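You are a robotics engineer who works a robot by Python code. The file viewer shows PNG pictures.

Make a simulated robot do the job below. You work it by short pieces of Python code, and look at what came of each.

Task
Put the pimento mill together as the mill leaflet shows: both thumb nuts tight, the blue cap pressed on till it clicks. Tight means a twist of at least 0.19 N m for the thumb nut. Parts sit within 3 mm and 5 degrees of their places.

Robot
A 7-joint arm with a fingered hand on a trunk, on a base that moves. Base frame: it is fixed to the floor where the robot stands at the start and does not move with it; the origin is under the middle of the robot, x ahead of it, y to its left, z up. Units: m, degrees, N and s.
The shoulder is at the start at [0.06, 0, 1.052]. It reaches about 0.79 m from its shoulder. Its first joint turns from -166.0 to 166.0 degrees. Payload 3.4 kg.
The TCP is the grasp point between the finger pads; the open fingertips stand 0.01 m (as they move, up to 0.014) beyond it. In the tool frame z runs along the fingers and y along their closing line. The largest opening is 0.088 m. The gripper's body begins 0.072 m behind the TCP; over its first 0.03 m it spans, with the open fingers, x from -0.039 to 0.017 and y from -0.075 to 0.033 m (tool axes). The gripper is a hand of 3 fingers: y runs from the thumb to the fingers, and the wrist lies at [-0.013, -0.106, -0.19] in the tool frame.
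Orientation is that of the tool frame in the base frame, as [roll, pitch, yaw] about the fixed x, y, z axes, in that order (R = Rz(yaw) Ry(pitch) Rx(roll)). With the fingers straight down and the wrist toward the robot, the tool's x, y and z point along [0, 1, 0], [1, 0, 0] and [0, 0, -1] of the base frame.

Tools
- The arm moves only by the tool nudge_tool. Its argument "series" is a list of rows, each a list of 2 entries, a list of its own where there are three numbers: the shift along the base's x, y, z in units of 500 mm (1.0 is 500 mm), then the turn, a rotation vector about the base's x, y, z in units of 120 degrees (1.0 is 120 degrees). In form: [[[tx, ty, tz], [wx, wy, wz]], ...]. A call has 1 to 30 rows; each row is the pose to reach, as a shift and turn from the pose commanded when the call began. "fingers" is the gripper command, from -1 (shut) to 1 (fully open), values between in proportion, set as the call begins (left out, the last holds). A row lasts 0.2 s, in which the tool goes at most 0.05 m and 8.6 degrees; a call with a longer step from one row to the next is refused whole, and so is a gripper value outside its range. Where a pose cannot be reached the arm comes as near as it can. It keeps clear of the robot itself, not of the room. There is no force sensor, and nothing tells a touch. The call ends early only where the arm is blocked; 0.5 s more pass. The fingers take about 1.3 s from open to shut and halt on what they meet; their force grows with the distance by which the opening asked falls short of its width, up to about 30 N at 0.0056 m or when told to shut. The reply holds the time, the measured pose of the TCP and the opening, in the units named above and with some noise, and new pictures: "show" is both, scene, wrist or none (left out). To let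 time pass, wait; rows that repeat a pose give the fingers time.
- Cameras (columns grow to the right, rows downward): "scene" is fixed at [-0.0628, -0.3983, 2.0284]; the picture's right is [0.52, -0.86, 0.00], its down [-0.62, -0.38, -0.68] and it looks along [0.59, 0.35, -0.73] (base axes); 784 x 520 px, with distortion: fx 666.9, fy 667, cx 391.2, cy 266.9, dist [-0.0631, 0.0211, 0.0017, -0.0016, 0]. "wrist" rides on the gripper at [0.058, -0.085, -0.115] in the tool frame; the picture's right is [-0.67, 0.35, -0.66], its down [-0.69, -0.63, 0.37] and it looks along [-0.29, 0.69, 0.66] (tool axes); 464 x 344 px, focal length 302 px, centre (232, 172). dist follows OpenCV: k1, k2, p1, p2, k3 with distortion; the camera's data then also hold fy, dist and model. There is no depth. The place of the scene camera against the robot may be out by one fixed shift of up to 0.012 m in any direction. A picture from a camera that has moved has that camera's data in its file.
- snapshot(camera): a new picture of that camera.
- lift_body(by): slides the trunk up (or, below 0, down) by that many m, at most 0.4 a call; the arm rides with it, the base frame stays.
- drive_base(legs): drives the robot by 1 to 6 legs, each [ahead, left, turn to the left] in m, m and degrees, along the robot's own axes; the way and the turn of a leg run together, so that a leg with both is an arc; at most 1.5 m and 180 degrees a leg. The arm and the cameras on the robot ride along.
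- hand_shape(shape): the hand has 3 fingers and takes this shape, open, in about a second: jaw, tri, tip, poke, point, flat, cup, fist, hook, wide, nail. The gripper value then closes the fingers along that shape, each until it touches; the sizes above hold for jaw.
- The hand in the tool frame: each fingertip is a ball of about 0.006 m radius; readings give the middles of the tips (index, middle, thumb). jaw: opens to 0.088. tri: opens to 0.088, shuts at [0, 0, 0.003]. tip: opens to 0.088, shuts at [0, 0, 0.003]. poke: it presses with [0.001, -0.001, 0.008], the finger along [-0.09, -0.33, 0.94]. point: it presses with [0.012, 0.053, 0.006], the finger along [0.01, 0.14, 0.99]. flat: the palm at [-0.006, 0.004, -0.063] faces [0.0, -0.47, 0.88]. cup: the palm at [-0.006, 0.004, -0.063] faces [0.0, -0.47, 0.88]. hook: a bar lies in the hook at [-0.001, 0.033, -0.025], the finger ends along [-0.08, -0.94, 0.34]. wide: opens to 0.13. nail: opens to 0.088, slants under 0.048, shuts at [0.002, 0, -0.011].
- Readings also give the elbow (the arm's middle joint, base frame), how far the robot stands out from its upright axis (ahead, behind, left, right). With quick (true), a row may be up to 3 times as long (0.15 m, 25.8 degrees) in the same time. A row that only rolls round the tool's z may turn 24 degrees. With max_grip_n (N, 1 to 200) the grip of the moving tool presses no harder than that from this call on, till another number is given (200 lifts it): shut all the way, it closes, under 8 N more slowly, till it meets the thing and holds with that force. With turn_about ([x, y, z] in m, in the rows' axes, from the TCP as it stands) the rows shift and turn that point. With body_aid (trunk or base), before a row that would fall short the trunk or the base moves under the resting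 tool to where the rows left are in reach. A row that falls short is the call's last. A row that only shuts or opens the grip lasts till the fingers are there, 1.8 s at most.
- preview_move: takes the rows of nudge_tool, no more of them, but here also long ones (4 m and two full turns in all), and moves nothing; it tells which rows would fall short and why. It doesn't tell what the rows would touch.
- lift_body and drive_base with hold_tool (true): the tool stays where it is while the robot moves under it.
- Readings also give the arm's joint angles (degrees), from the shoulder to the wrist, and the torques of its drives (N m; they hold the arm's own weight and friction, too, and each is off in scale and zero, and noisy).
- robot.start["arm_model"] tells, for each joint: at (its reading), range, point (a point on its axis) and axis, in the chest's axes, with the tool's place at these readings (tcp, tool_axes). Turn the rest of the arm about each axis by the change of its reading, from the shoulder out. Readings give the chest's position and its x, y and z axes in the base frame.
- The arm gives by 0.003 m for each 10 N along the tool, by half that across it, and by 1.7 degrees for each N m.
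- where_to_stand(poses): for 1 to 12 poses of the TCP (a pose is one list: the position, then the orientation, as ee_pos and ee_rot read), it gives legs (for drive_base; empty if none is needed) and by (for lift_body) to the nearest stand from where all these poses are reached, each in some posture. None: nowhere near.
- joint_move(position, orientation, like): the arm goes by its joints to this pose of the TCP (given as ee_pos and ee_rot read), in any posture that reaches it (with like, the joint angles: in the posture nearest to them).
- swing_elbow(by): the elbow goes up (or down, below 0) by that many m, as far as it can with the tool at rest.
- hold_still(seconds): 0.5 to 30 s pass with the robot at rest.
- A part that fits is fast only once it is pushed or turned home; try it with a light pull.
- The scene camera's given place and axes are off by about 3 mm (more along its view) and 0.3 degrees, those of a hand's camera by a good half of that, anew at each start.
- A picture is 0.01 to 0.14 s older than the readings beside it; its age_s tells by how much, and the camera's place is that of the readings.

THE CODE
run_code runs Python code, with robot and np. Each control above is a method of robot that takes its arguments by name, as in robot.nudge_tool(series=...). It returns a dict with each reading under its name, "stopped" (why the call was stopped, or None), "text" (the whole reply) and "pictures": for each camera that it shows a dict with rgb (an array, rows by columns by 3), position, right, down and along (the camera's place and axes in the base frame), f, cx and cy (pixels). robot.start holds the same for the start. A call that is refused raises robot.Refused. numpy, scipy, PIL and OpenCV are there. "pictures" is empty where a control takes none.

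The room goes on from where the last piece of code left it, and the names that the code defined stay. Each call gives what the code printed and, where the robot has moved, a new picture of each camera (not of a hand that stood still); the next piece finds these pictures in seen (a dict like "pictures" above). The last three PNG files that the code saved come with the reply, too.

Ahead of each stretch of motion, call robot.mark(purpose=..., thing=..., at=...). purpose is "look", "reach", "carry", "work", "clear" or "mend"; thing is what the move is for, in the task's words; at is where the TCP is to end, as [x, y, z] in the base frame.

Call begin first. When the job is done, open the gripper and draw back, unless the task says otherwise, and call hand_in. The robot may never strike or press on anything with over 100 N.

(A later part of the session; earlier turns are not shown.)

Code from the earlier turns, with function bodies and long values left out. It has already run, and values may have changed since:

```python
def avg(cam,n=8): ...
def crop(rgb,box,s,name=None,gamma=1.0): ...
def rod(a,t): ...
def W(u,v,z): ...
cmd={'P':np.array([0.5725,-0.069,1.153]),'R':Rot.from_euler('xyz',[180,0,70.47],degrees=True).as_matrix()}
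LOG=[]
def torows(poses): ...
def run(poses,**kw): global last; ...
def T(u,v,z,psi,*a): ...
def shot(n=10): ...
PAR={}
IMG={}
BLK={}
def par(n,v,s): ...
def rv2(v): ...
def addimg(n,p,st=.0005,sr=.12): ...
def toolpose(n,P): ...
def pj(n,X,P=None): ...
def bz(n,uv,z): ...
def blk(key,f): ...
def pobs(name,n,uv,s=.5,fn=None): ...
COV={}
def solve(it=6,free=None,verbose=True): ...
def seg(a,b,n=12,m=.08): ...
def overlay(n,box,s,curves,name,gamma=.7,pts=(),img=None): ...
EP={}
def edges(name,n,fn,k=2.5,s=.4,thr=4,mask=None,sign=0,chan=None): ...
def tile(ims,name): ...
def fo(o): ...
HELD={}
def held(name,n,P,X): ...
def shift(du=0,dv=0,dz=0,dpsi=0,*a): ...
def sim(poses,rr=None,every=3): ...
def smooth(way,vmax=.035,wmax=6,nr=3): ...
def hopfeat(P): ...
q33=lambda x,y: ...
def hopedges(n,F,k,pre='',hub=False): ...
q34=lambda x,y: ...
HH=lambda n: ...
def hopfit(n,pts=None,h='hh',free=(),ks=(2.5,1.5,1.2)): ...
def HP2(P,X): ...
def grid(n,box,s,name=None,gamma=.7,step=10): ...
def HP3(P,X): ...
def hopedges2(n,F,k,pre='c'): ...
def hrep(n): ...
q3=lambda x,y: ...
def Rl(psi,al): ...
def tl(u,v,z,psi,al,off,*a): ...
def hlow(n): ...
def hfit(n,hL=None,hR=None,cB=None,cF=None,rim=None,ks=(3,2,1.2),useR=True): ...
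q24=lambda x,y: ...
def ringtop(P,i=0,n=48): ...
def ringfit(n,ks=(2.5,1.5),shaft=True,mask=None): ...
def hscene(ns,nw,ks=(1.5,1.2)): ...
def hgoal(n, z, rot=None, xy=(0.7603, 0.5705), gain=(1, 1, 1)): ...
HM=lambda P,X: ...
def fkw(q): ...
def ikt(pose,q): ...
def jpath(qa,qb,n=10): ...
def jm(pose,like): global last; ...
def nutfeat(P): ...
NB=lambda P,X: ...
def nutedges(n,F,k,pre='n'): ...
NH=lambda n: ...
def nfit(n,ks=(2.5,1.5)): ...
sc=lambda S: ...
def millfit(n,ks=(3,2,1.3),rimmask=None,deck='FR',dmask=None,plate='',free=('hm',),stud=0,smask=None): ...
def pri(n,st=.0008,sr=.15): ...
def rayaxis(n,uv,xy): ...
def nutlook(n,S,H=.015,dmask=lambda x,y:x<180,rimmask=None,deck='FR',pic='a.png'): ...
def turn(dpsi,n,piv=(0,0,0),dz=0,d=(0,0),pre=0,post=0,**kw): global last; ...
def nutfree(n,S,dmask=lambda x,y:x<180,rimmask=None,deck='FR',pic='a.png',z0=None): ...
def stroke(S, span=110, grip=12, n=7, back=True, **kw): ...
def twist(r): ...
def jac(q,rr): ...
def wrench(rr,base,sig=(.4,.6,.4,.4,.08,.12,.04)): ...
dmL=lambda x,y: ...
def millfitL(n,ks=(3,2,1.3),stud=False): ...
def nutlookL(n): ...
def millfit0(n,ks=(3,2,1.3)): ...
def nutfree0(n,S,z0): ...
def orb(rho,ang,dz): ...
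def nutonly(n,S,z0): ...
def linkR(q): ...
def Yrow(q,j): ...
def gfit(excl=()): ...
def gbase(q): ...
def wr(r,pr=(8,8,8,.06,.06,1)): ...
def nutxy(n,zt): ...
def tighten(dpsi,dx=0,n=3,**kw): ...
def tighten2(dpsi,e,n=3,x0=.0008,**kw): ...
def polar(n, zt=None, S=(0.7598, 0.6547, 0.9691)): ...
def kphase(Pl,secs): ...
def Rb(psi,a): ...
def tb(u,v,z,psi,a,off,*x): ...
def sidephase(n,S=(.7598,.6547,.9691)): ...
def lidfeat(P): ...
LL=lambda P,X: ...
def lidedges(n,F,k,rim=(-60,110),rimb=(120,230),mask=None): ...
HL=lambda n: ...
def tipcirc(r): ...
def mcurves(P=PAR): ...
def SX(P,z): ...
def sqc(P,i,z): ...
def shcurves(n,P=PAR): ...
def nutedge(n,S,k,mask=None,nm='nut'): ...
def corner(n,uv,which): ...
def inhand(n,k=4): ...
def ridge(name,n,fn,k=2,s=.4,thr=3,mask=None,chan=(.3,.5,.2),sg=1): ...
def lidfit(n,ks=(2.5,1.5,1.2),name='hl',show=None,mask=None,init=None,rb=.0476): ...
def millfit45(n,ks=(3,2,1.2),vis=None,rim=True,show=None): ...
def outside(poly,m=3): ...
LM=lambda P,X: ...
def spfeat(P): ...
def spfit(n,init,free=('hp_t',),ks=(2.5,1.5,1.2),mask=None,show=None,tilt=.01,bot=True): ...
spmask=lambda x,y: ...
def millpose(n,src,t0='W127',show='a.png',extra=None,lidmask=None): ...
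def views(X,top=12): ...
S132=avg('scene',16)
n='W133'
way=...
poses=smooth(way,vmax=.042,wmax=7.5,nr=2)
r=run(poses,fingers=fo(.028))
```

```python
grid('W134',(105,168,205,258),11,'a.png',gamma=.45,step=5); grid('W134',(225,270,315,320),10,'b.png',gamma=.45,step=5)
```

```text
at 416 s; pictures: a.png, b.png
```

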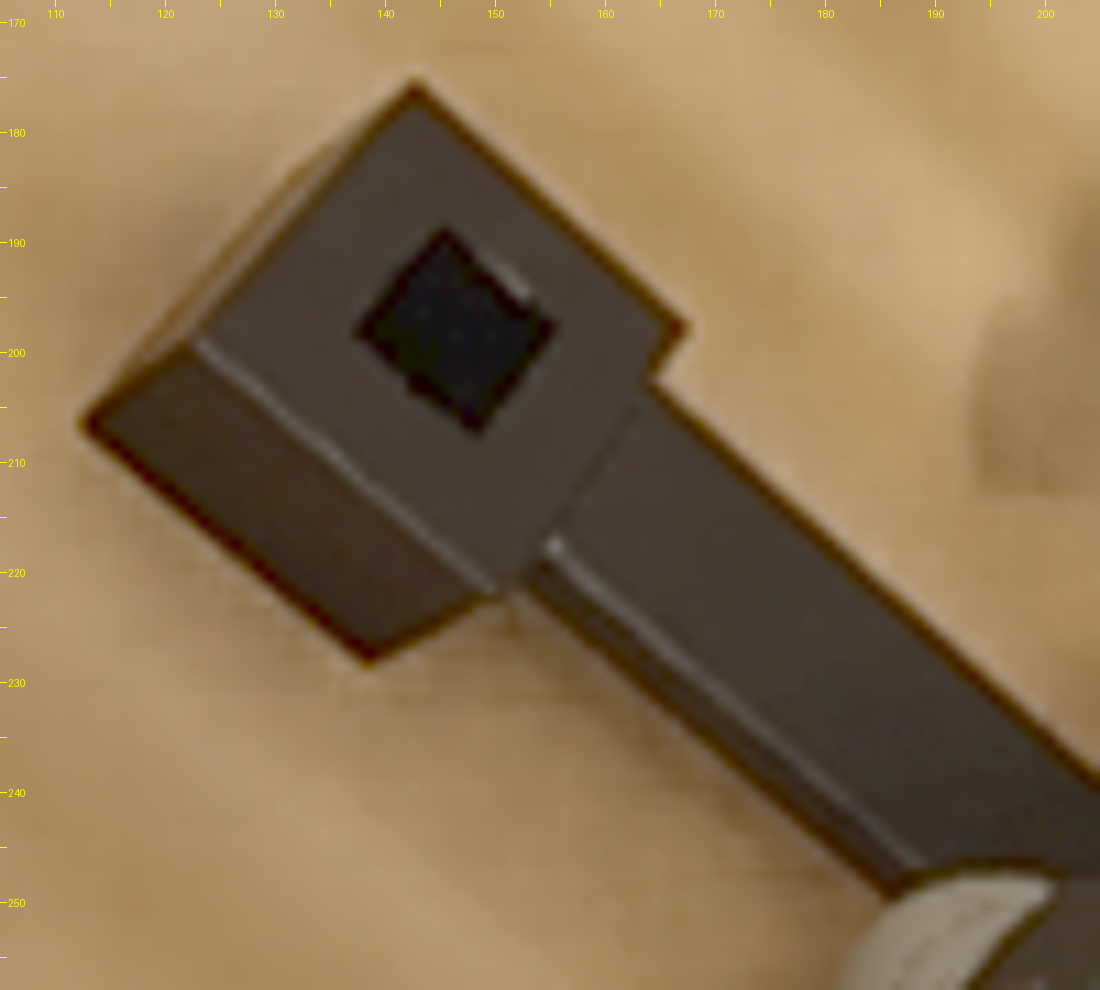

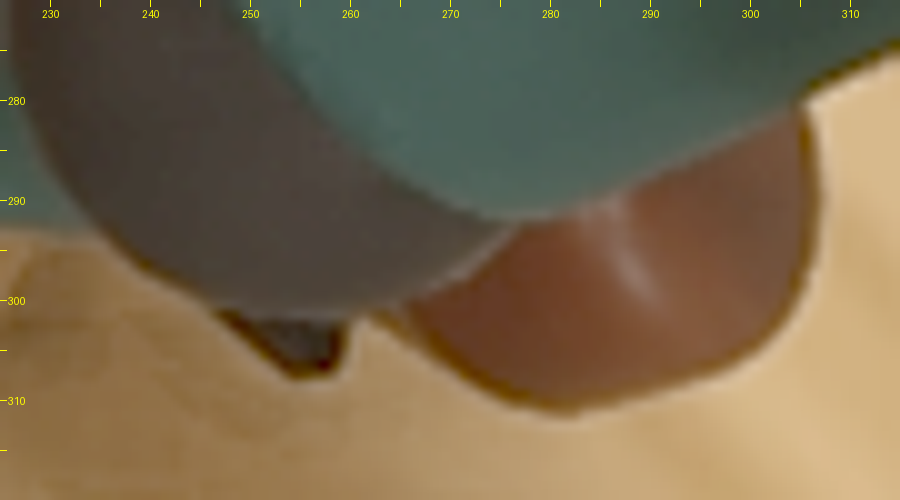

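```python
par('cd',[.0093,.012,.004,.0054,.004,.0],(.0005,.001,.0004,.0004,.001,.0005))  # hub half, hub height, hole half, bar half, bar thickness, bar top below hub top
par('cr',[.5722,.2600,.862,np.pi/2,0],(.002,.002,.002,.05,.02))
def CW(P,X):
    u,v,z,y,p=P['cr']; return np.atleast_2d(X)@(rod([0,0,1],y)@rod([0,1,0],p)).T+[u,v,z]
def crfeat(P):
    a,H,h,b,t,d=P['cd']; S=lambda p,q,n=8,m=.12:seg(p,q,n,m)
    return dict(far=S([a,-a,0],[-a,-a,0]),near=S([a,a,0],[-a,a,0]),bot=S([a,a,-H],[-a,a,-H]),out=S([a,a,0],[a,-a,0]),
      vin=S([-a,a,0],[-a,a,-H],6,.2),vout=S([a,a,0],[a,a,-H],6,.2),outb=S([a,a,-H],[a,-a,-H]),
      h1=S([h,h,0],[h,-h,0],4,.25),h2=S([h,-h,0],[-h,-h,0],4,.25),h3=S([-h,-h,0],[-h,h,0],4,.25),h4=S([-h,h,0],[h,h,0],4,.25),
      bfar=S([-.012,-b,-d],[-.042,-b,-d],12,0),bnear=S([-.012,b,-d],[-.036,b,-d],12,0),bbot=S([-.013,b,-d-t],[-.036,b,-d-t],12,0))
n='W134'; par('t_'+n,[-.0011,.0007,-.0008],.0008); par('r_'+n,np.radians([0,-.15,0]),np.radians(.15))
pk={'fo':((142.7,175.0),(1,-1,0)),'fi':((167.7,197.6),(-1,-1,0)),'no':((122.9,198.9),(1,1,0)),'ni':((150.5,222.0),(-1,1,0)),'bo':((112,206.5),(1,1,1)),'bi':((138.5,228.8),(-1,1,1))}
for k,(uv,s) in pk.items(): pobs('cr'+k,n,uv,.5,fn=lambda P,s=s:CW(P,[s[0]*P['cd'][0],s[1]*P['cd'][0],-s[2]*P['cd'][1]]))
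for k,(uv,s) in {'a':((145.5,188.3),(1,-1)),'b':((156,197.6),(-1,-1)),'c':((148.3,208),(-1,1)),'d':((137,198.1),(1,1))}.items(): pobs('crh'+k,n,uv,.5,fn=lambda P,s=s:CW(P,[s[0]*P['cd'][2],s[1]*P['cd'][2],0]))
for k,(uv,s) in {'fo':((56.8,209.2),(1,-1)),'no':((36.5,208.4),(1,1)),'fi':((55.2,226.6),(-1,-1))}.items(): pobs('cr'+k,'W2',uv,.7,fn=lambda P,s=s:CW(P,[s[0]*P['cd'][0],s[1]*P['cd'][0],0]))
blk(('crz','W134'),lambda P:np.array([(P['cr'][2]-P['cd'][1]-.850)/.0006]))
fr=['cd','cr','t_'+n,'r_'+n]; solve(4,free=fr)
for k in(2,1.2):
    for f in('far','bot','vin','h1','h2','h3','h4','bfar','bbot'): edges('cre'+f,n,lambda P,f=f:CW(P,crfeat(P)[f]),k=k,s=.35)
    for f in('near','bnear'): ridge('cre'+f,n,lambda P,f=f:CW(P,crfeat(P)[f]+[0,-.0001,-.0001]),k=k,thr=1.5)
    edges('crl',n,lambda P:CW(P,seg([-.084,P['cd'][3],-P['cd'][4]],[-.092,P['cd'][3],-P['cd'][4]],6,0)),k=k,mask=lambda x,y:y>302 and x<253)
    solve(3,free=fr)
print(PAR['cd'].round(5),COV['cd'].round(5)); print(PAR['cr'].round(4),COV['cr'].round(4),np.degrees(PAR['cr'][3:]),PAR['t_'+n]*1000)
t,R=toolpose(n,PAR); print('hole in tool',((CW(PAR,[0,0,0])[0]-t)@R*1000).round(2),'bar mid at -33',((CW(PAR,[-.033,0,-PAR['cd'][5]-PAR['cd'][4]/2])[0]-t)@R*1000).round(2))
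overlay(n,(105,168,205,258),10,[CW(PAR,v) for v in crfeat(PAR).values()],'a.png',gamma=.45)
print('bar end',bz(n,(254,308),PAR['cr'][2]-.004).round(4))
```

```text
rms 0.39 27
rms 0.44 112
rms 0.36 111
[0.009  0.0133 0.0038 0.0054 0.0046 0.0001] [0.0001 0.0002 0.0001 0.0001 0.0002 0.0001]
[ 0.5719  0.2597  0.8631  1.5711 -0.0013] [0.0004 0.0004 0.0005 0.007  0.0109] [90.016 -0.072] [-1.2037  0.1926 -0.7285]
hole in tool [32.47  1.06 21.17] bar mid at -33 [-0.52  1.06 23.58]
bar end [0.5662 0.1676 0.8591]
at 416 s; pictures: a.png
```

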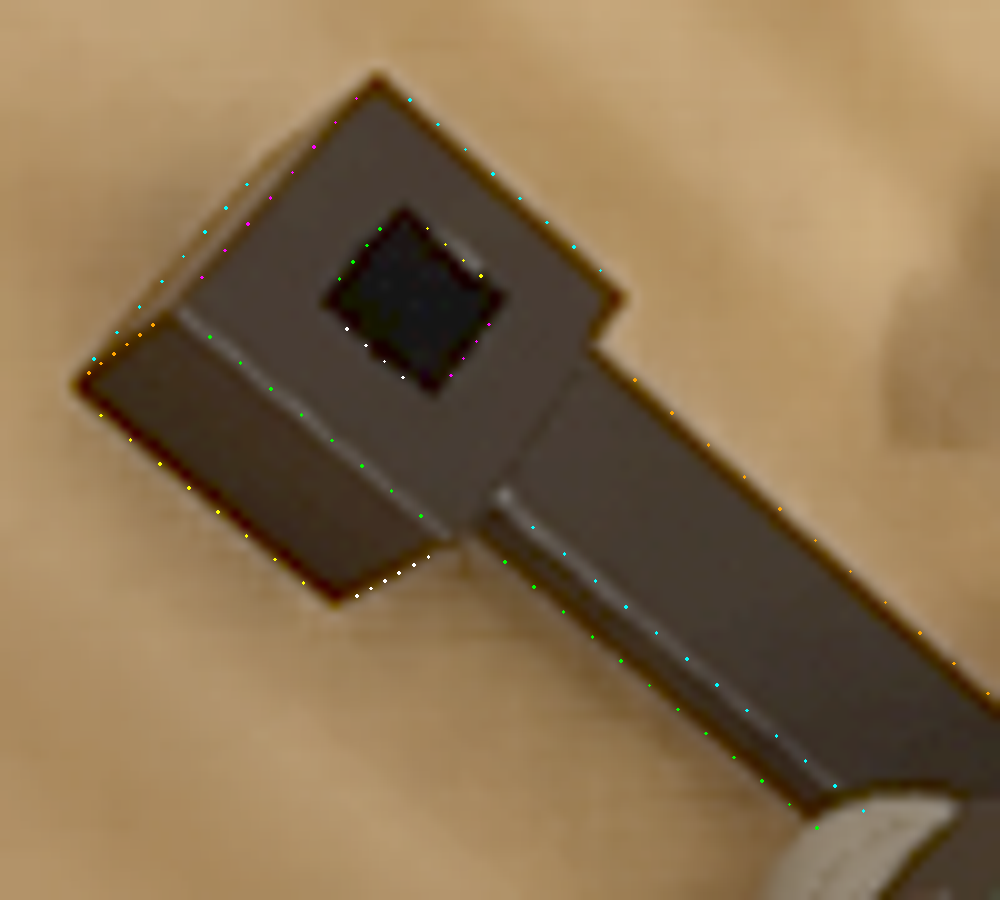

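```python
g=shift(du=.0011,dv=-.003,dz=-.0209)
robot.mark(purpose='reach',thing='crank',at=g[0].tolist())
r=run(smooth([shift(du=.0011,dv=-.003,dz=-.008),g],vmax=.011,nr=1),fingers=fo(.022)); print((np.array(r['fingertips'])*1000).round(1).tolist())
HELD['hc']=np.diag([1.,-1,-1])
def crfit(n,init,rinit=(0,0,0),ks=(3,2,1.2),show=None,sr=(3,3,3),st=.003,mask=None,feats=('far','bot','vin','h1','h2','h3','h4','bfar','bbot')):
    for k in [k for k in BLK if 'hc_t' in BLK[k][1]]: BLK.pop(k); EP.pop(k,None)
    par('hc_t',init,st); par('hc_r',rinit,np.radians(sr)); F=lambda P,X:held('hc',n,P,X)
    mk=lambda f:(lambda x,y:(mask is None or mask(x,y)) and (x<196 if f=='bfar' else x<188 and y<235 if f in('bbot','bnear') else True))
    for k in ks:
        for f in feats: edges('cre'+f,n,lambda P,f=f:F(P,crfeat(P)[f]),k=k,s=.35,mask=mk(f),thr=3)
        for f in('near','bnear'): ridge('cre'+f,n,lambda P,f=f:F(P,crfeat(P)[f]+[0,-.0001,-.0001]),k=k,thr=1.5,mask=mk(f))
        solve(2,free=['hc_t','hc_r'],verbose=k==ks[-1])
    Ro=rv2(PAR['hc_r'])@HELD['hc']; b=PAR['hc_t']+Ro@np.array([0,0,-PAR['cd'][1]]); m=PAR['hc_t']+Ro@np.array([-PAR['hc_t'][0],0,-.0024])
    print('hole top',(PAR['hc_t']*1000).round(2),(COV['hc_t']*1000).round(2),'rot',np.degrees(PAR['hc_r']).round(1),np.degrees(COV['hc_r']).round(1),'hole bottom',(b*1000).round(2),'bar mid',(m*1000).round(2))
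    if show:
        c=pj(n,F(PAR,np.zeros(3)))[0].astype(int); overlay(n,(c[0]-50,c[1]-40,c[0]+90,c[1]+85),7,[F(PAR,v) for v in crfeat(PAR).values()],show,gamma=.5,pts=np.vstack([v for k,v in EP.items() if k[1]==n]))
    return b
inhand('W135',10); crfit('W135',[.0355,0,.0003],sr=(.3,.3,.5),show='a.png')
```

```text
t 417.5 cmd [0.5731 0.224  0.8641] psi 0.0 err mm [-3.   2.1  0. ] deg [ 0.  -0.2 -0. ] open 0.0228 
   q [34.2, 9.5, -17.8, 140.3, 82.1, 31.3, -124.6] tau [0.05, -6.66, -0.06, -2.93, 0.18, 0.19, 0.05] chest z 1.0517
[[7.8, 17.3, 2.8], [-6.4, 16.5, 2.8], [-0.3, -15.6, 1.5]]
rms 0.41 59
hole top [34.71  0.02  0.26] [0.09 0.25 0.37] rot [ 0.2 -0.1 -0.1] [0.2 0.3 0.2] hole bottom [34.7  -0.04 13.58] bar mid [-0.    0.04  2.62]
at 417 s; pictures: scene, wrist, a.png
```

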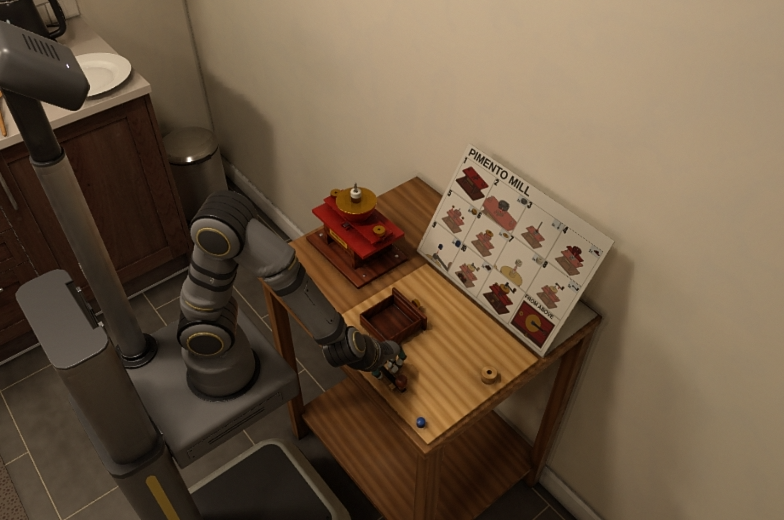

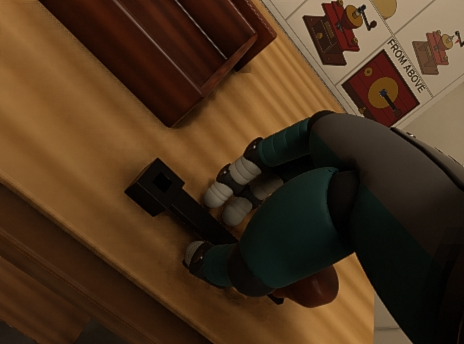

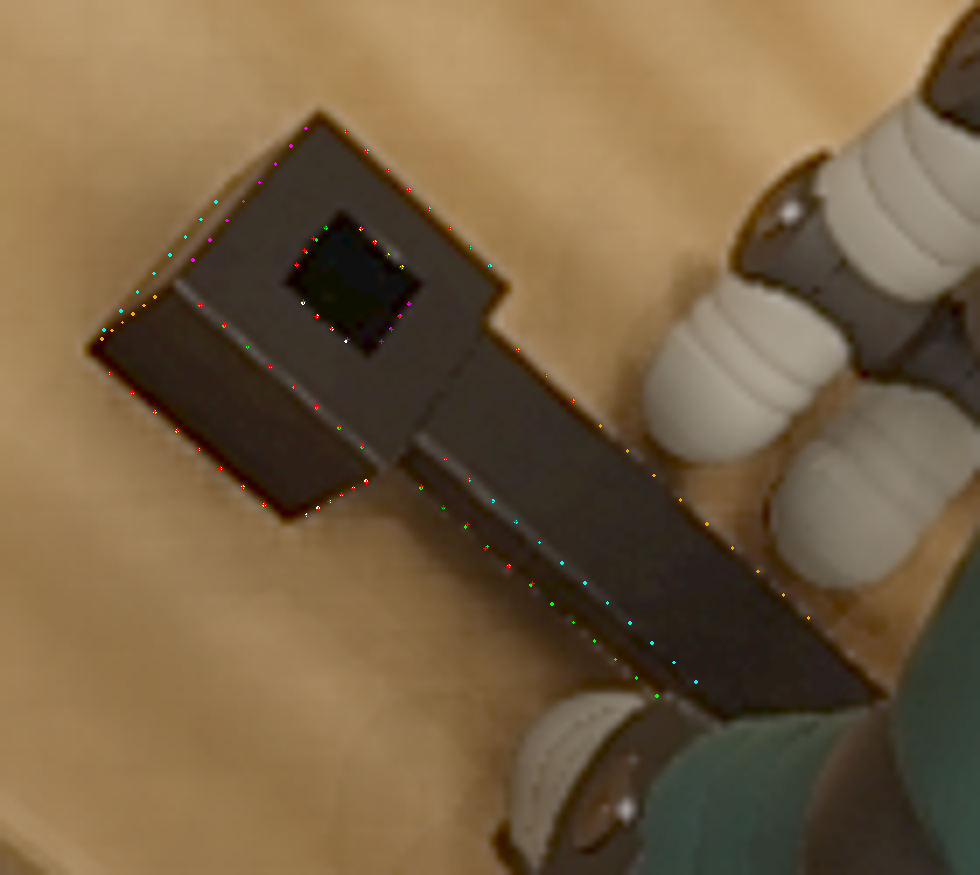

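```python
r=run([g]*3,fingers=-1,max_grip_n=10); print((np.array(r['fingertips'])*1000).round(1).tolist()); wr(r)
inhand('W136',6); crfit('W136',PAR['hc_t'].copy(),show='b.png')
```

```text
t 419.0 cmd [0.5731 0.224  0.8641] psi 0.0 err mm [-2.1  0.7 -0.1] deg [ 0.  -0.2 -0. ] open 0.008 
   q [34.2, 9.7, -17.8, 140.2, 82.1, 31.4, -124.7] tau [0.28, -6.06, -0.2, -2.99, 0.22, 0.27, 0.04] chest z 1.0517
[[7.3, 9.0, 2.5], [-7.4, 8.5, 3.1], [1.5, -10.9, 2.4]]
   applied F [ 0.1  0.1 -0.3] Mz -0.00 +- 0.06
rms 0.35 60
hole top [35.16 -1.89 -0.09] [0.09 0.24 0.37] rot [ 1.9 -0.4 -0.2] [0.3 1.  0.7] hole bottom [35.06 -2.33 13.23] bar mid [-0.02 -1.82  2.06]
at 419 s; pictures: scene, wrist, b.png
```

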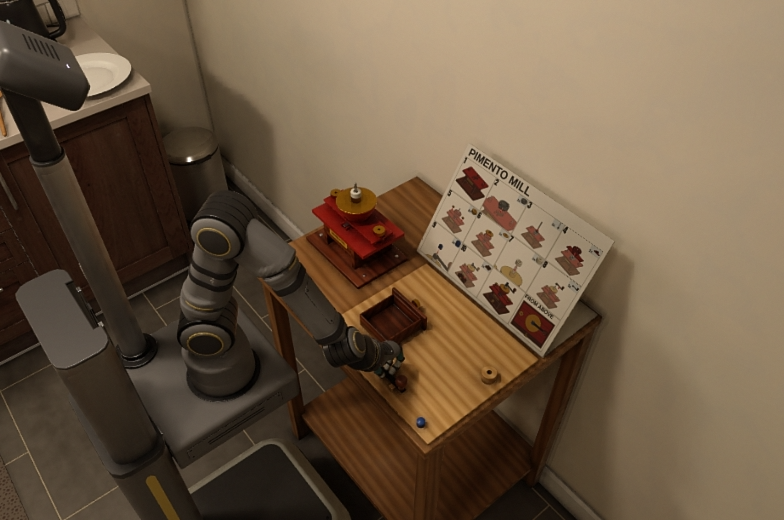

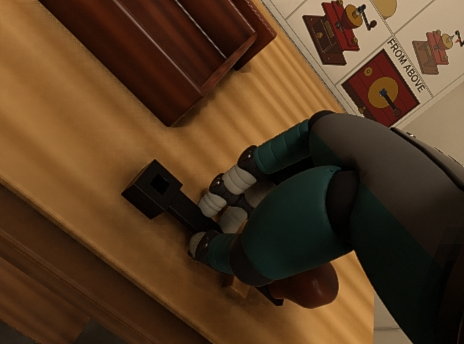

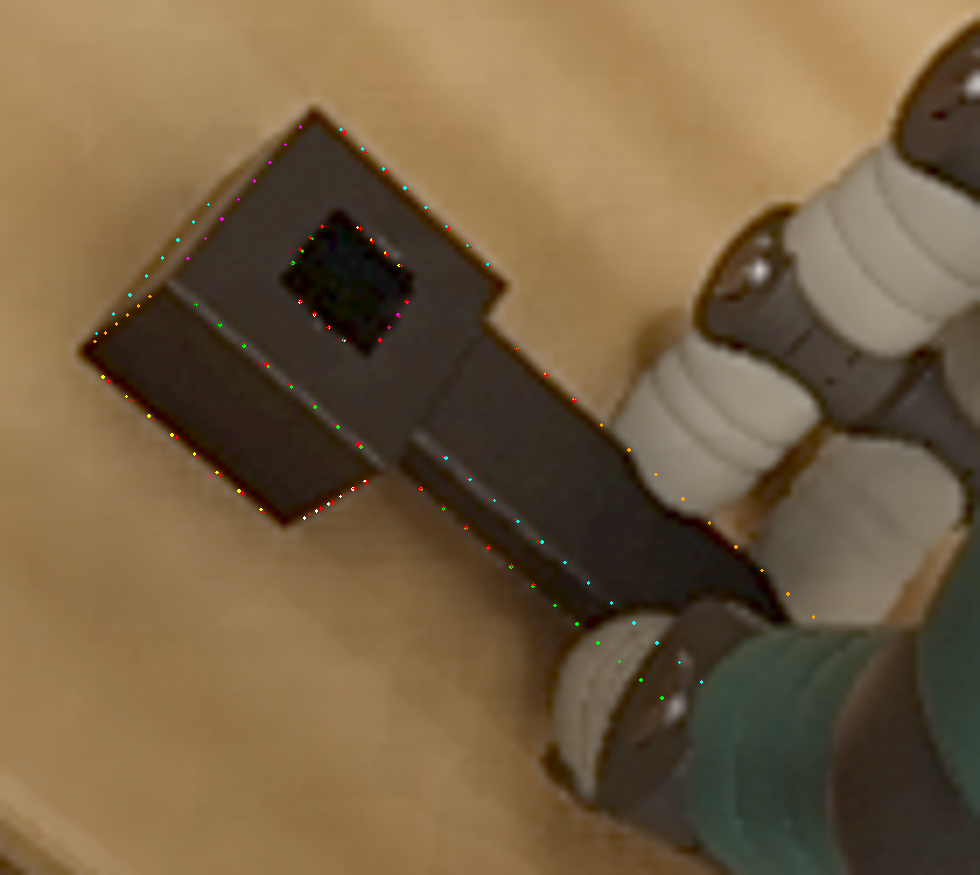

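```python
robot.mark(purpose='carry',thing='crank',at=W(.741,.54,1.042).tolist())
r=run([shift(dz=.004),shift(dz=.012),shift(dz=.02)]); print((np.array(r['fingertips'])*1000).round(1).tolist()); wr(r)
inhand('W137',6); crfit('W137',PAR['hc_t'].copy(),PAR['hc_r'].copy(),show='b.png',ks=(4,2.5,1.5,1.2))
```

```text
t 420.1 cmd [0.5731 0.224  0.8841] psi 0.0 err mm [-1.7  1.3 -0.2] deg [ 0.  -0.2 -0. ] open 0.0079 
   q [33.3, 5.4, -18.5, 139.9, 74.0, 31.2, -116.0] tau [-0.22, -6.37, -0.03, -3.63, 0.2, 0.21, 0.09] chest z 1.0517
[[7.3, 9.0, 2.5], [-7.4, 8.5, 3.1], [0.3, -11.0, 2.0]]
   applied F [-0.3  0.3  0.7] Mz -0.03 +- 0.06
rms 0.37 59
hole top [35.04 -1.9  -2.65] [0.09 0.25 0.37] rot [ 2.1  4.1 -0.3] [0.3 1.  0.7] hole bottom [35.98 -2.39 10.64] bar mid [ 0.26 -1.88  2.23]
at 420 s; pictures: scene, wrist, b.png
```

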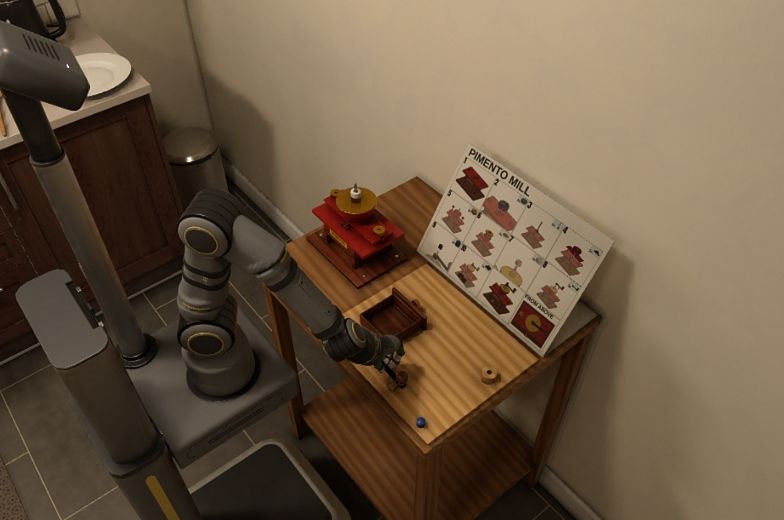

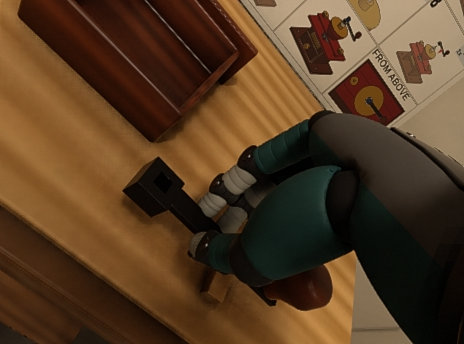

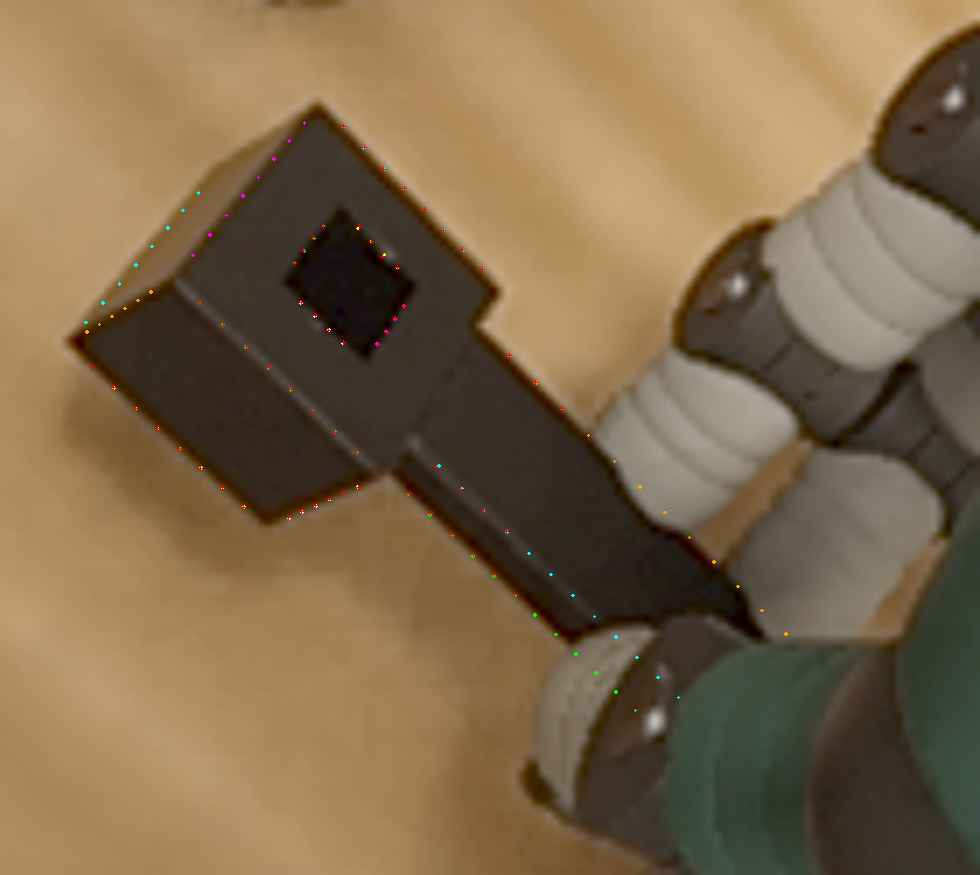

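```python
r=run([shift(dz=.003),shift(dz=.007),shift(dz=.01)],fingers=-1,max_grip_n=15); print((np.array(r['fingertips'])*1000).round(1).tolist()); wr(r)
inhand('W138',5); crfit('W138',PAR['hc_t'].copy(),PAR['hc_r'].copy(),ks=(4,2.5,1.5,1.2))
r=robot.hold_still(seconds=1.5); print(r['time_s'])
inhand('W139',5); crfit('W139',PAR['hc_t'].copy(),PAR['hc_r'].copy(),show='b.png',ks=(4,2.5,1.5,1.2))
```

```text
t 421.2 cmd [0.5731 0.224  0.8941] psi 0.0 err mm [-2.1  0.2  0.1] deg [-0.  -0.3 -0.1] open 0.006 
   q [33.1, 3.2, -18.8, 139.6, 69.7, 31.5, -111.4] tau [0.3, -5.64, -0.1, -3.71, 0.21, 0.23, 0.05] chest z 1.0517
[[8.4, 8.1, 3.8], [-5.9, 9.3, 3.3], [0.3, -11.0, 2.0]]
   applied F [-0.5  0.2  0.6] Mz 0.01 +- 0.06
rms 0.36 59
hole top [34.93 -3.53 -3.64] [0.09 0.24 0.36] rot [ 2.2  6.4 -2.9] [0.3 0.9 0.7] hole bottom [36.39 -4.09  9.59] bar mid [ 0.52 -1.96  2.65]
422.7
rms 0.46 59
hole top [34.42 -2.08 -5.51] [0.09 0.25 0.37] rot [ 5.8 11.3 -1.4] [0.3 0.9 0.8] hole bottom [37.02 -3.45  7.49] bar mid [ 1.15 -1.86  3.62]
at 423 s; pictures: scene, wrist, b.png
```

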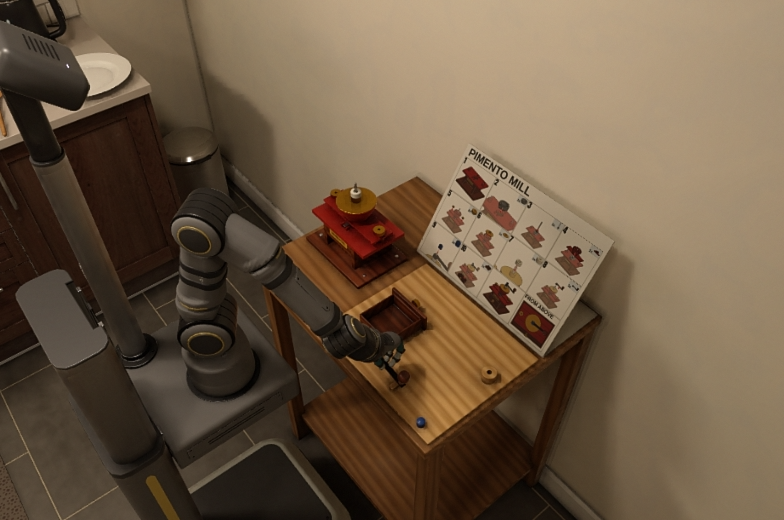

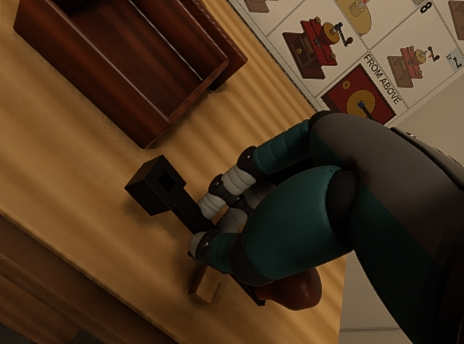

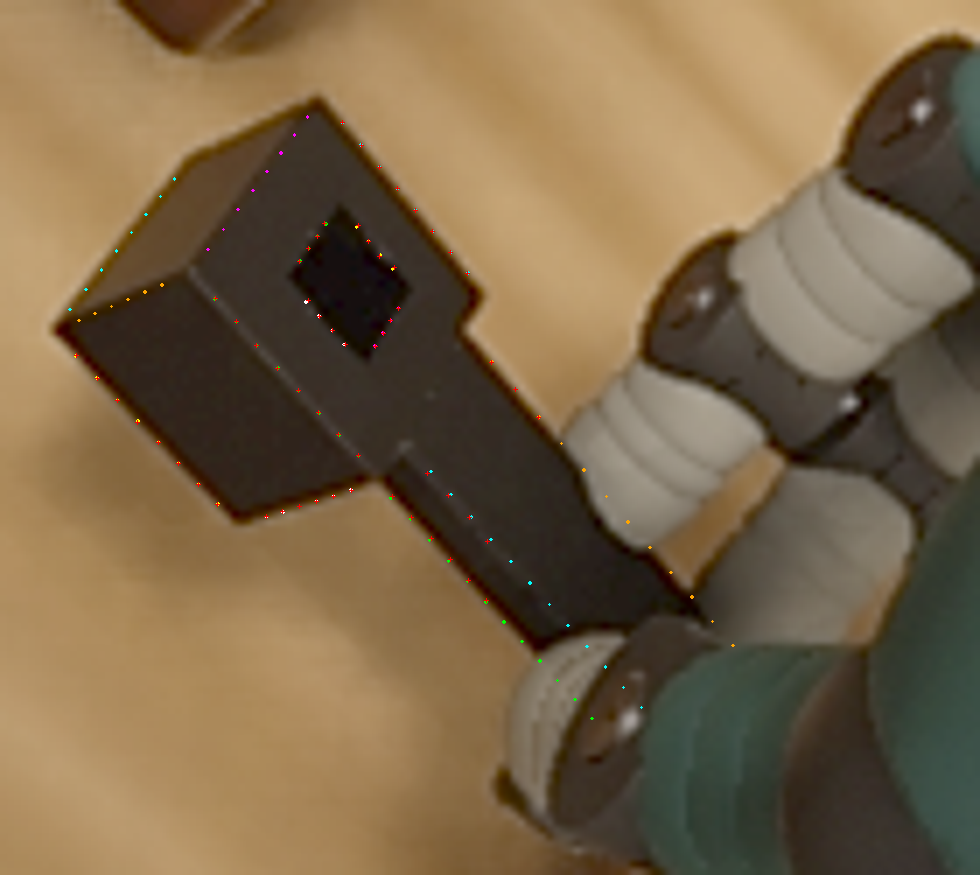

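```python
for uv in [(21,280.5),(56,278),(21,294),(32,294)]: print(uv,bz('W2',uv,.8585).round(4))
for uv in [(49,183.5),(74,203),(37,194),(33,246),(9,269)]: print('W91',uv,bz('W91',uv,.8585).round(4))
grid('W139',(170,240,260,320),8,'a.png',gamma=.6)
print('knob',[ (z,bz('W2',(48.5,301),z).round(4),bz('S132',(401.3,379.5),z).round(4),bz('W91',(117,228),z).round(4)) for z in(.89,.895,.90)])
```

```text
(21, 280.5) [0.5567 0.1986 0.8585]
(56, 278) [0.5862 0.1986 0.8585]
(21, 294) [0.5579 0.1865 0.8585]
(32, 294) [0.5667 0.1856 0.8585]
W91 (49, 183.5) [0.5873 0.199  0.8585]
W91 (74, 203) [0.5874 0.1878 0.8585]
W91 (37, 194) [0.5817 0.199  0.8585]
W91 (33, 246) [0.5674 0.1873 0.8585]
W91 (9, 269) [0.5582 0.1874 0.8585]
knob [(0.89, array([0.5743, 0.176 , 0.89  ]), array([0.5723, 0.1775, 0.89  ]), array([0.576 , 0.1741, 0.89  ])), (0.895, array([0.5732, 0.1757, 0.895 ]), array([0.5701, 0.1749, 0.895 ]), array([0.5737, 0.1749, 0.895 ])), (0.9, array([0.5722, 0.1755, 0.9   ]), array([0.5679, 0.1724, 0.9   ]), array([0.5714, 0.1757, 0.9   ]))]
at 423 s; pictures: a.png
```

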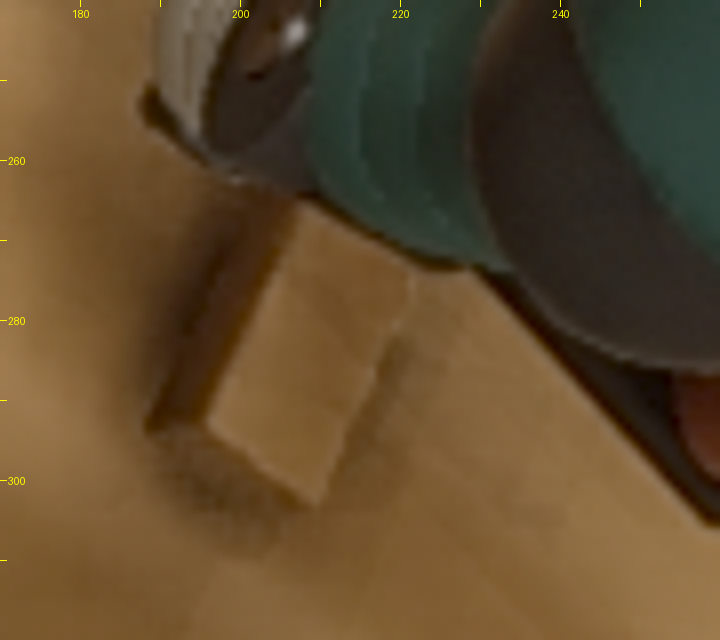

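```python
robot.mark(purpose='mend',thing='crank',at=W(.5731,.217,.8641).tolist())
r=run([T(.5735,v,z,0) for v,z in((.232,.891),(.240,.882),(.241,.873),(.241,.868),(.241,.8655))]); wr(r)
inhand('W140',3); crfit('W140',[.035,-.002,.001],np.radians([3,2,-1]),ks=(5,3,2,1.2))
r=run([T(.5735,.241,.8655,0)]*2+[T(.5733,v,.8643,0) for v in(.237,.227,.219,.217)],fingers=fo(.022)); wr(r)
inhand('W141',8); crfit('W141',[.059,-.0015,.0003],ks=(5,3,2,1.2),sr=(.5,.5,3),show='b.png')
```

```text
t 424.2 cmd [0.5735 0.241  0.8655] psi 0.0 err mm [-1.4  1.2  6.4] deg [-0.1 -0.4  0.1] open 0.004 
   q [32.2, 6.3, -17.0, 142.8, 82.6, 29.2, -123.2] tau [0.71, -1.08, -0.98, 0.95, -0.67, -1.13, -0.1] chest z 1.0523
   applied F [ -3.3  -0.7 -13.4] Mz -0.03 +- 0.06
rms 1.06 27
hole top [32.37 -0.54  4.64] [0.17 0.44 0.66] rot [-2.2 -2.1  2.3] [1.  1.2 0.9] hole bottom [31.86 -0.03 17.95] bar mid [-0.04 -1.74  5.86]
t 426.7 cmd [0.5733 0.217  0.8643] psi 0.0 err mm [-2.   1.2  1.2] deg [ 0.  -0.2 -0. ] open 0.022 
   q [34.4, 10.8, -18.7, 138.8, 81.2, 32.3, -124.3] tau [0.36, -6.06, -0.21, -3.08, 0.26, 0.28, 0.0] chest z 1.0518
   applied F [ 0.6 -0.2 -0.9] Mz 0.03 +- 0.06
rms 1.36 41
hole top [58.39 -1.25 -1.63] [0.08 0.31 0.46] rot [ 0.5 -0.3  1.1] [0.4 0.5 0.4] hole bottom [58.32 -1.36 11.7 ] bar mid [-0.   -2.36  0.45]
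at 427 s; pictures: scene, wrist, b.png
```

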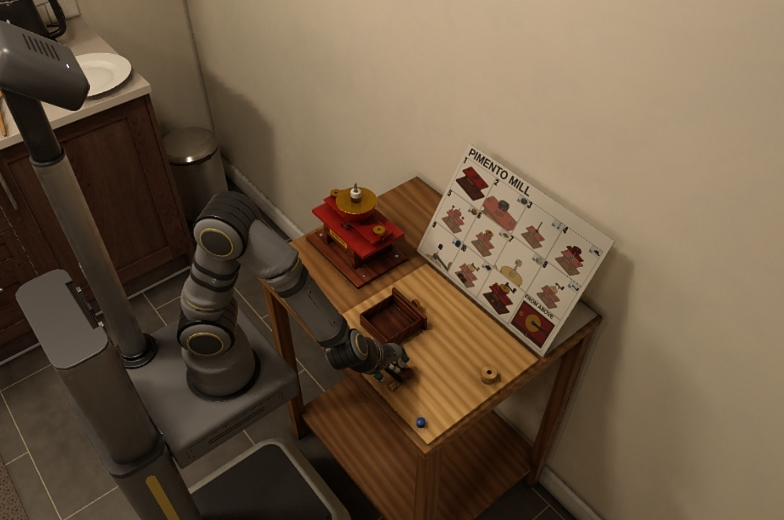

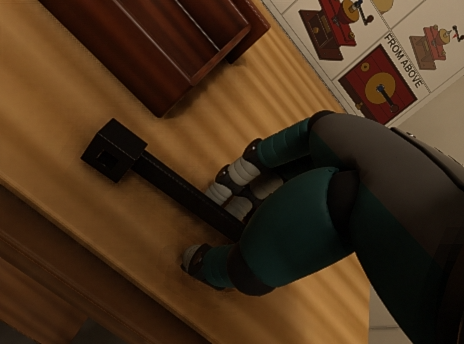

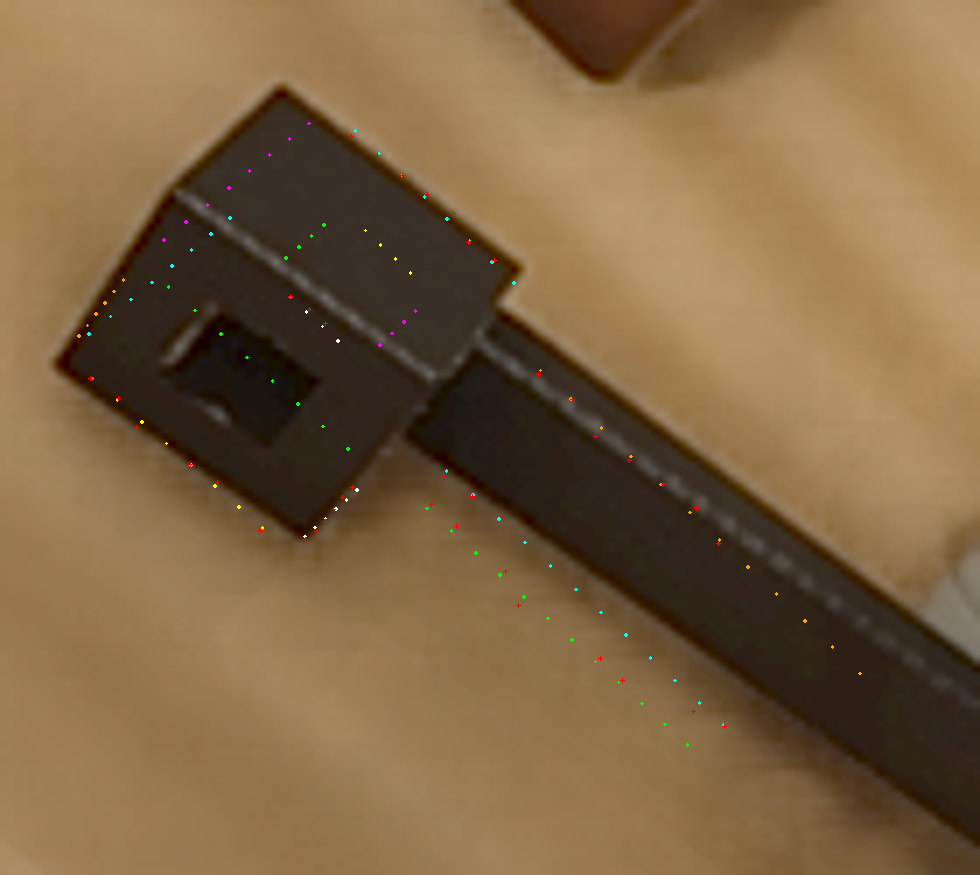

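```python
S141=avg('scene',16); addimg('S141',S141)
tile([grid('W140',(100,130,330,330),3.4,gamma=.5),grid('W141',(70,100,330,330),3,gamma=.5)],'a.png')
grid('S141',(350,325,435,410),11,'b.png',gamma=.6)
for i in(-2,-1): print(LOG[i]['r']['fingertips'])
```

```text
[[0.0068, 0.0046, 0.0017], [-0.0067, 0.0073, 0.003], [0.0011, -0.0024, 0.0005]]
[[0.0066, 0.0165, 0.0043], [-0.0068, 0.0175, 0.002], [-0.0002, -0.0176, 0.0028]]
at 427 s; pictures: a.png, b.png
```

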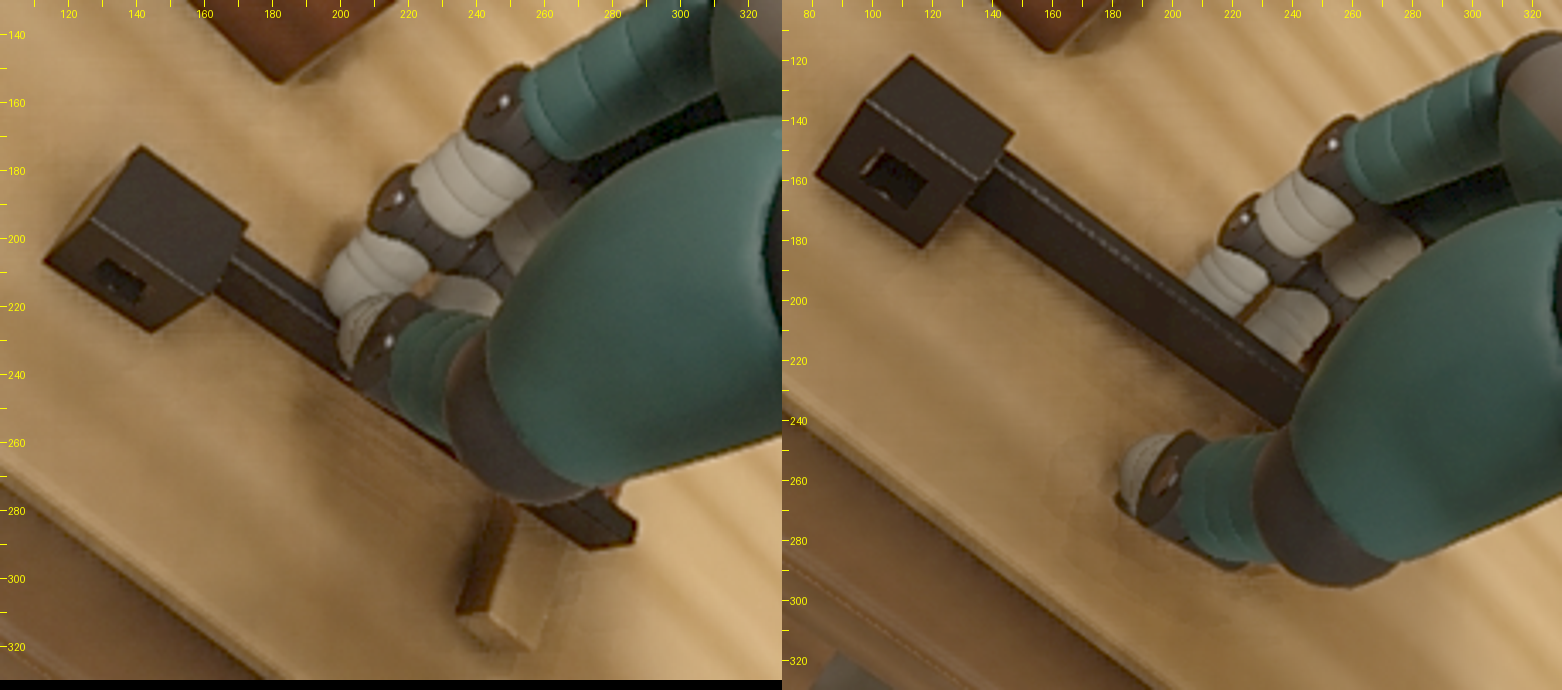

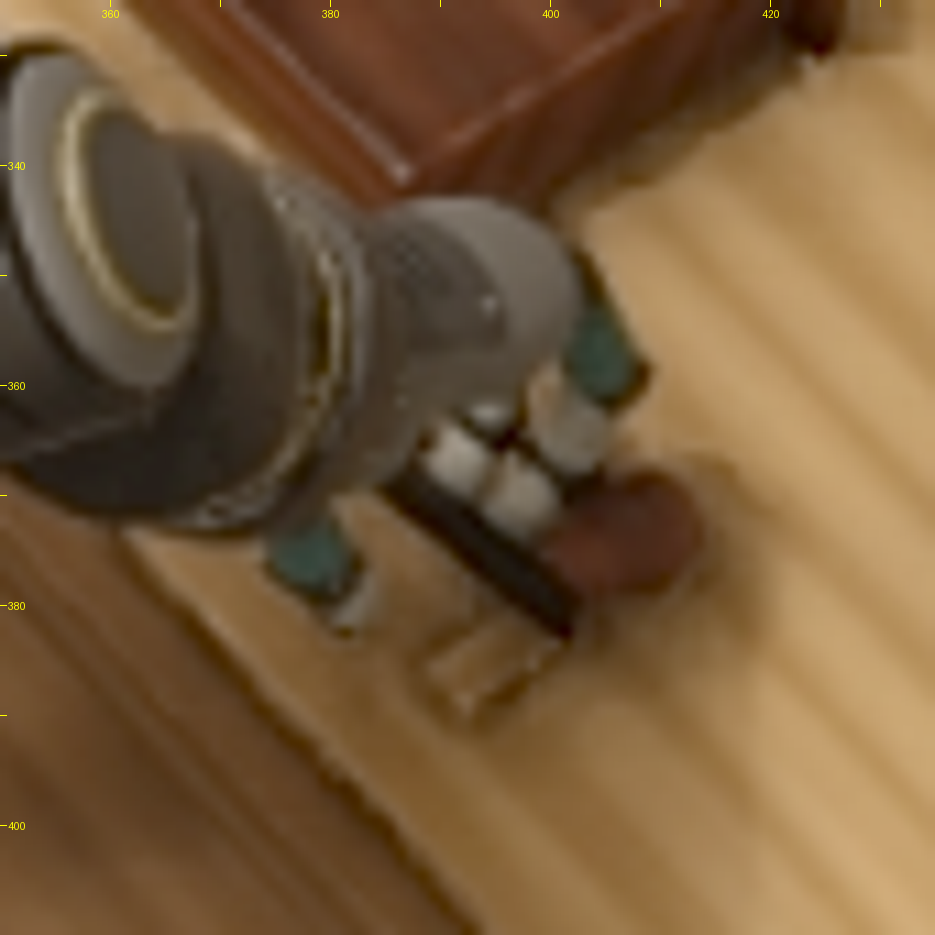

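```python
HS=np.array([[1.,0,0],[0,0,1],[0,-1,0]])   # columns: object x,y,z in tool
print(HS[:,1],HS[:,2],np.linalg.det(HS))
def crside(P):
    a,H,h,b,t,d=P['cd']; S=lambda p,q,n=8,m=.12:seg(p,q,n,m); g=P['cbh'][0]
    return dict(l=S([a,a,-H],[a,-a,-H]),lo=S([a,-a,-H],[-a,-a,-H]),r=S([-a,-a,-H],[-a,0,-H],4,.2),rg=S([a,a,-H],[-a,a,-H]),up=S([a,a,0],[-a,a,0]),ul=S([a,a,0],[a,a,-H],6,.15),
      h1=S([g,g,-H],[g,-g,-H],4,.25),h2=S([g,-g,-H],[-g,-g,-H],4,.25),h3=S([-g,-g,-H],[-g,g,-H],4,.25),h4=S([-g,g,-H],[g,g,-H],4,.25),
      bl=S([-.014,-b,-t],[-.046,-b,-t],14,0),brg=S([-.012,b,-t],[-.046,b,-t],14,0),bu=S([-.012,b,0],[-.042,b,0],14,0))
par('cbh',[.0038],.0005)
def csfit(n,init,rinit=(0,0,0),ks=(3,2,1.2),show=None,sr=(4,4,4),st=.003,mask=None,feats=('l','lo','r','up','ul','bl','bu'),ridges=('rg','brg'),free=()):
    for k in [k for k in BLK if 'hc_t' in BLK[k][1]]: BLK.pop(k); EP.pop(k,None)
    HELD['hc']=HS; par('hc_t',init,st); par('hc_r',rinit,np.radians(sr)); F=lambda P,X:held('hc',n,P,X)
    for k in ks:
        for f in feats: edges('cre'+f,n,lambda P,f=f:F(P,crside(P)[f]),k=k,s=.35,mask=mask,thr=3)
        for f in ridges: ridge('cre'+f,n,lambda P,f=f:F(P,crside(P)[f]+[0,-.0001,.0001]),k=k,thr=1.2,mask=mask)
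        solve(2,free=['hc_t','hc_r']+list(free),verbose=k==ks[-1])
    Ro=rv2(PAR['hc_r'])@HS; b=PAR['hc_t']+Ro@np.array([0,0,-PAR['cd'][1]]); m=PAR['hc_t']+Ro@np.array([-PAR['hc_t'][0],0,-.0024])
    print('hole top',(PAR['hc_t']*1000).round(2),(COV['hc_t']*1000).round(2),'rot',np.degrees(PAR['hc_r']).round(1),np.degrees(COV['hc_r']).round(1),'hole bottom',(b*1000).round(2),'bar mid',(m*1000).round(2))
    if show:
        c=pj(n,F(PAR,np.zeros(3)))[0].astype(int); overlay(n,(c[0]-60,c[1]-30,c[0]+110,c[1]+105),6,[F(PAR,v) for v in crside(PAR).values()],show,gamma=.45,pts=np.vstack([v for k,v in EP.items() if k[1]==n]))
    return b
n='W141'; HELD['hc']=HS; par('hc_t',[.058,.006,.004],.005); par('hc_r',[0,0,0],np.radians(8))
for k in [k for k in BLK if 'hc_t' in BLK[k][1]]: BLK.pop(k); EP.pop(k,None)
c0=np.array([pj(n,held('hc',n,PAR,np.zeros(3)))[0]])
pk={(1,1,0):(70+(912-782)/3,100+55/3),(-1,1,0):(70+(1015-782)/3,100+132/3),(1,1,1):(70+(866-782)/3,100+100/3),(1,-1,1):(70+(815-782)/3,100+174/3),(-1,-1,1):(70+(921-782)/3,100+249/3),(-1,1,1):(70+(977-782)/3,100+181/3)}
for s,uv in pk.items(): pobs('cp%d%d%d'%s,n,uv,.6,fn=lambda P,s=s:held('hc',n,P,[s[0]*P['cd'][0],s[1]*P['cd'][0],-s[2]*P['cd'][1]]))
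solve(6,free=['hc_t','hc_r']); print(PAR['hc_t']*1000,np.degrees(PAR['hc_r']))
csfit(n,PAR['hc_t'].copy(),PAR['hc_r'].copy(),ks=(4,3,2,1.2),show='a.png')
grid('W141',(78,135,138,190),16,'b.png',gamma=.4,step=5)
print([ (j['range']) for j in robot.start['arm_model']['joints']] if 'joints' in robot.start['arm_model'] else robot.start['arm_model'])
```

```text
[ 0.  0. -1.] [0. 1. 0.] 1.0
rms 0.3 12
[60.0522  4.4935  5.1758] [10.8665 -4.4699 -4.2447]
rms 0.58 84
hole top [60.04  3.3   3.82] [0.1  0.22 0.34] rot [12.2 -5.1 -4.4] [0.3 0.5 0.4] hole bottom [59.16 -9.69  0.97] bar mid [ 0.25  6.05 -1.49]
{'at': [56.16, -0.66, -6.89, 91.37, 33.92, 73.57, -68.31], 'range': [[-164.0, 164.0], [-84.0, 118.0], [-147.0, 147.0], [2.0, 147.0], [-164.0, 164.0], [-115.0, 115.0], [-172.0, 172.0]], 'point': [[0.0606, -0.0001, -0.1532], [0.0607, -0.0001, 0.0003], [0.0602, 0.0006, 0.0784], [0.0747, -0.0282, 0.2611], [0.1199, -0.1172, 0.294], [0.2156, -0.3055, 0.2913], [0.2577, -0.3055, 0.2354]], 'axis': [[-0.0007, 0.0001, -1.0], [0.8306, 0.5568, -0.0005], [-0.0057, 0.0094, 0.9999], [0.8914, 0.4531, 0.0008], [0.4531, -0.8914, -0.0129], [0.7426, 0.3694, 0.5587], [0.6013, 0.0, -0.7991]], 'slides': [False, False, False, False, False, False, False], 'tcp': [0.3214, -0.2928, 0.1014], 'tool_axes': [[0.0002, 1.0, 0.0001], [1.0, -0.0002, -0.0007], [-0.0007, 0.0001, -1.0]]}
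at 427 s; pictures: a.png, b.png
```

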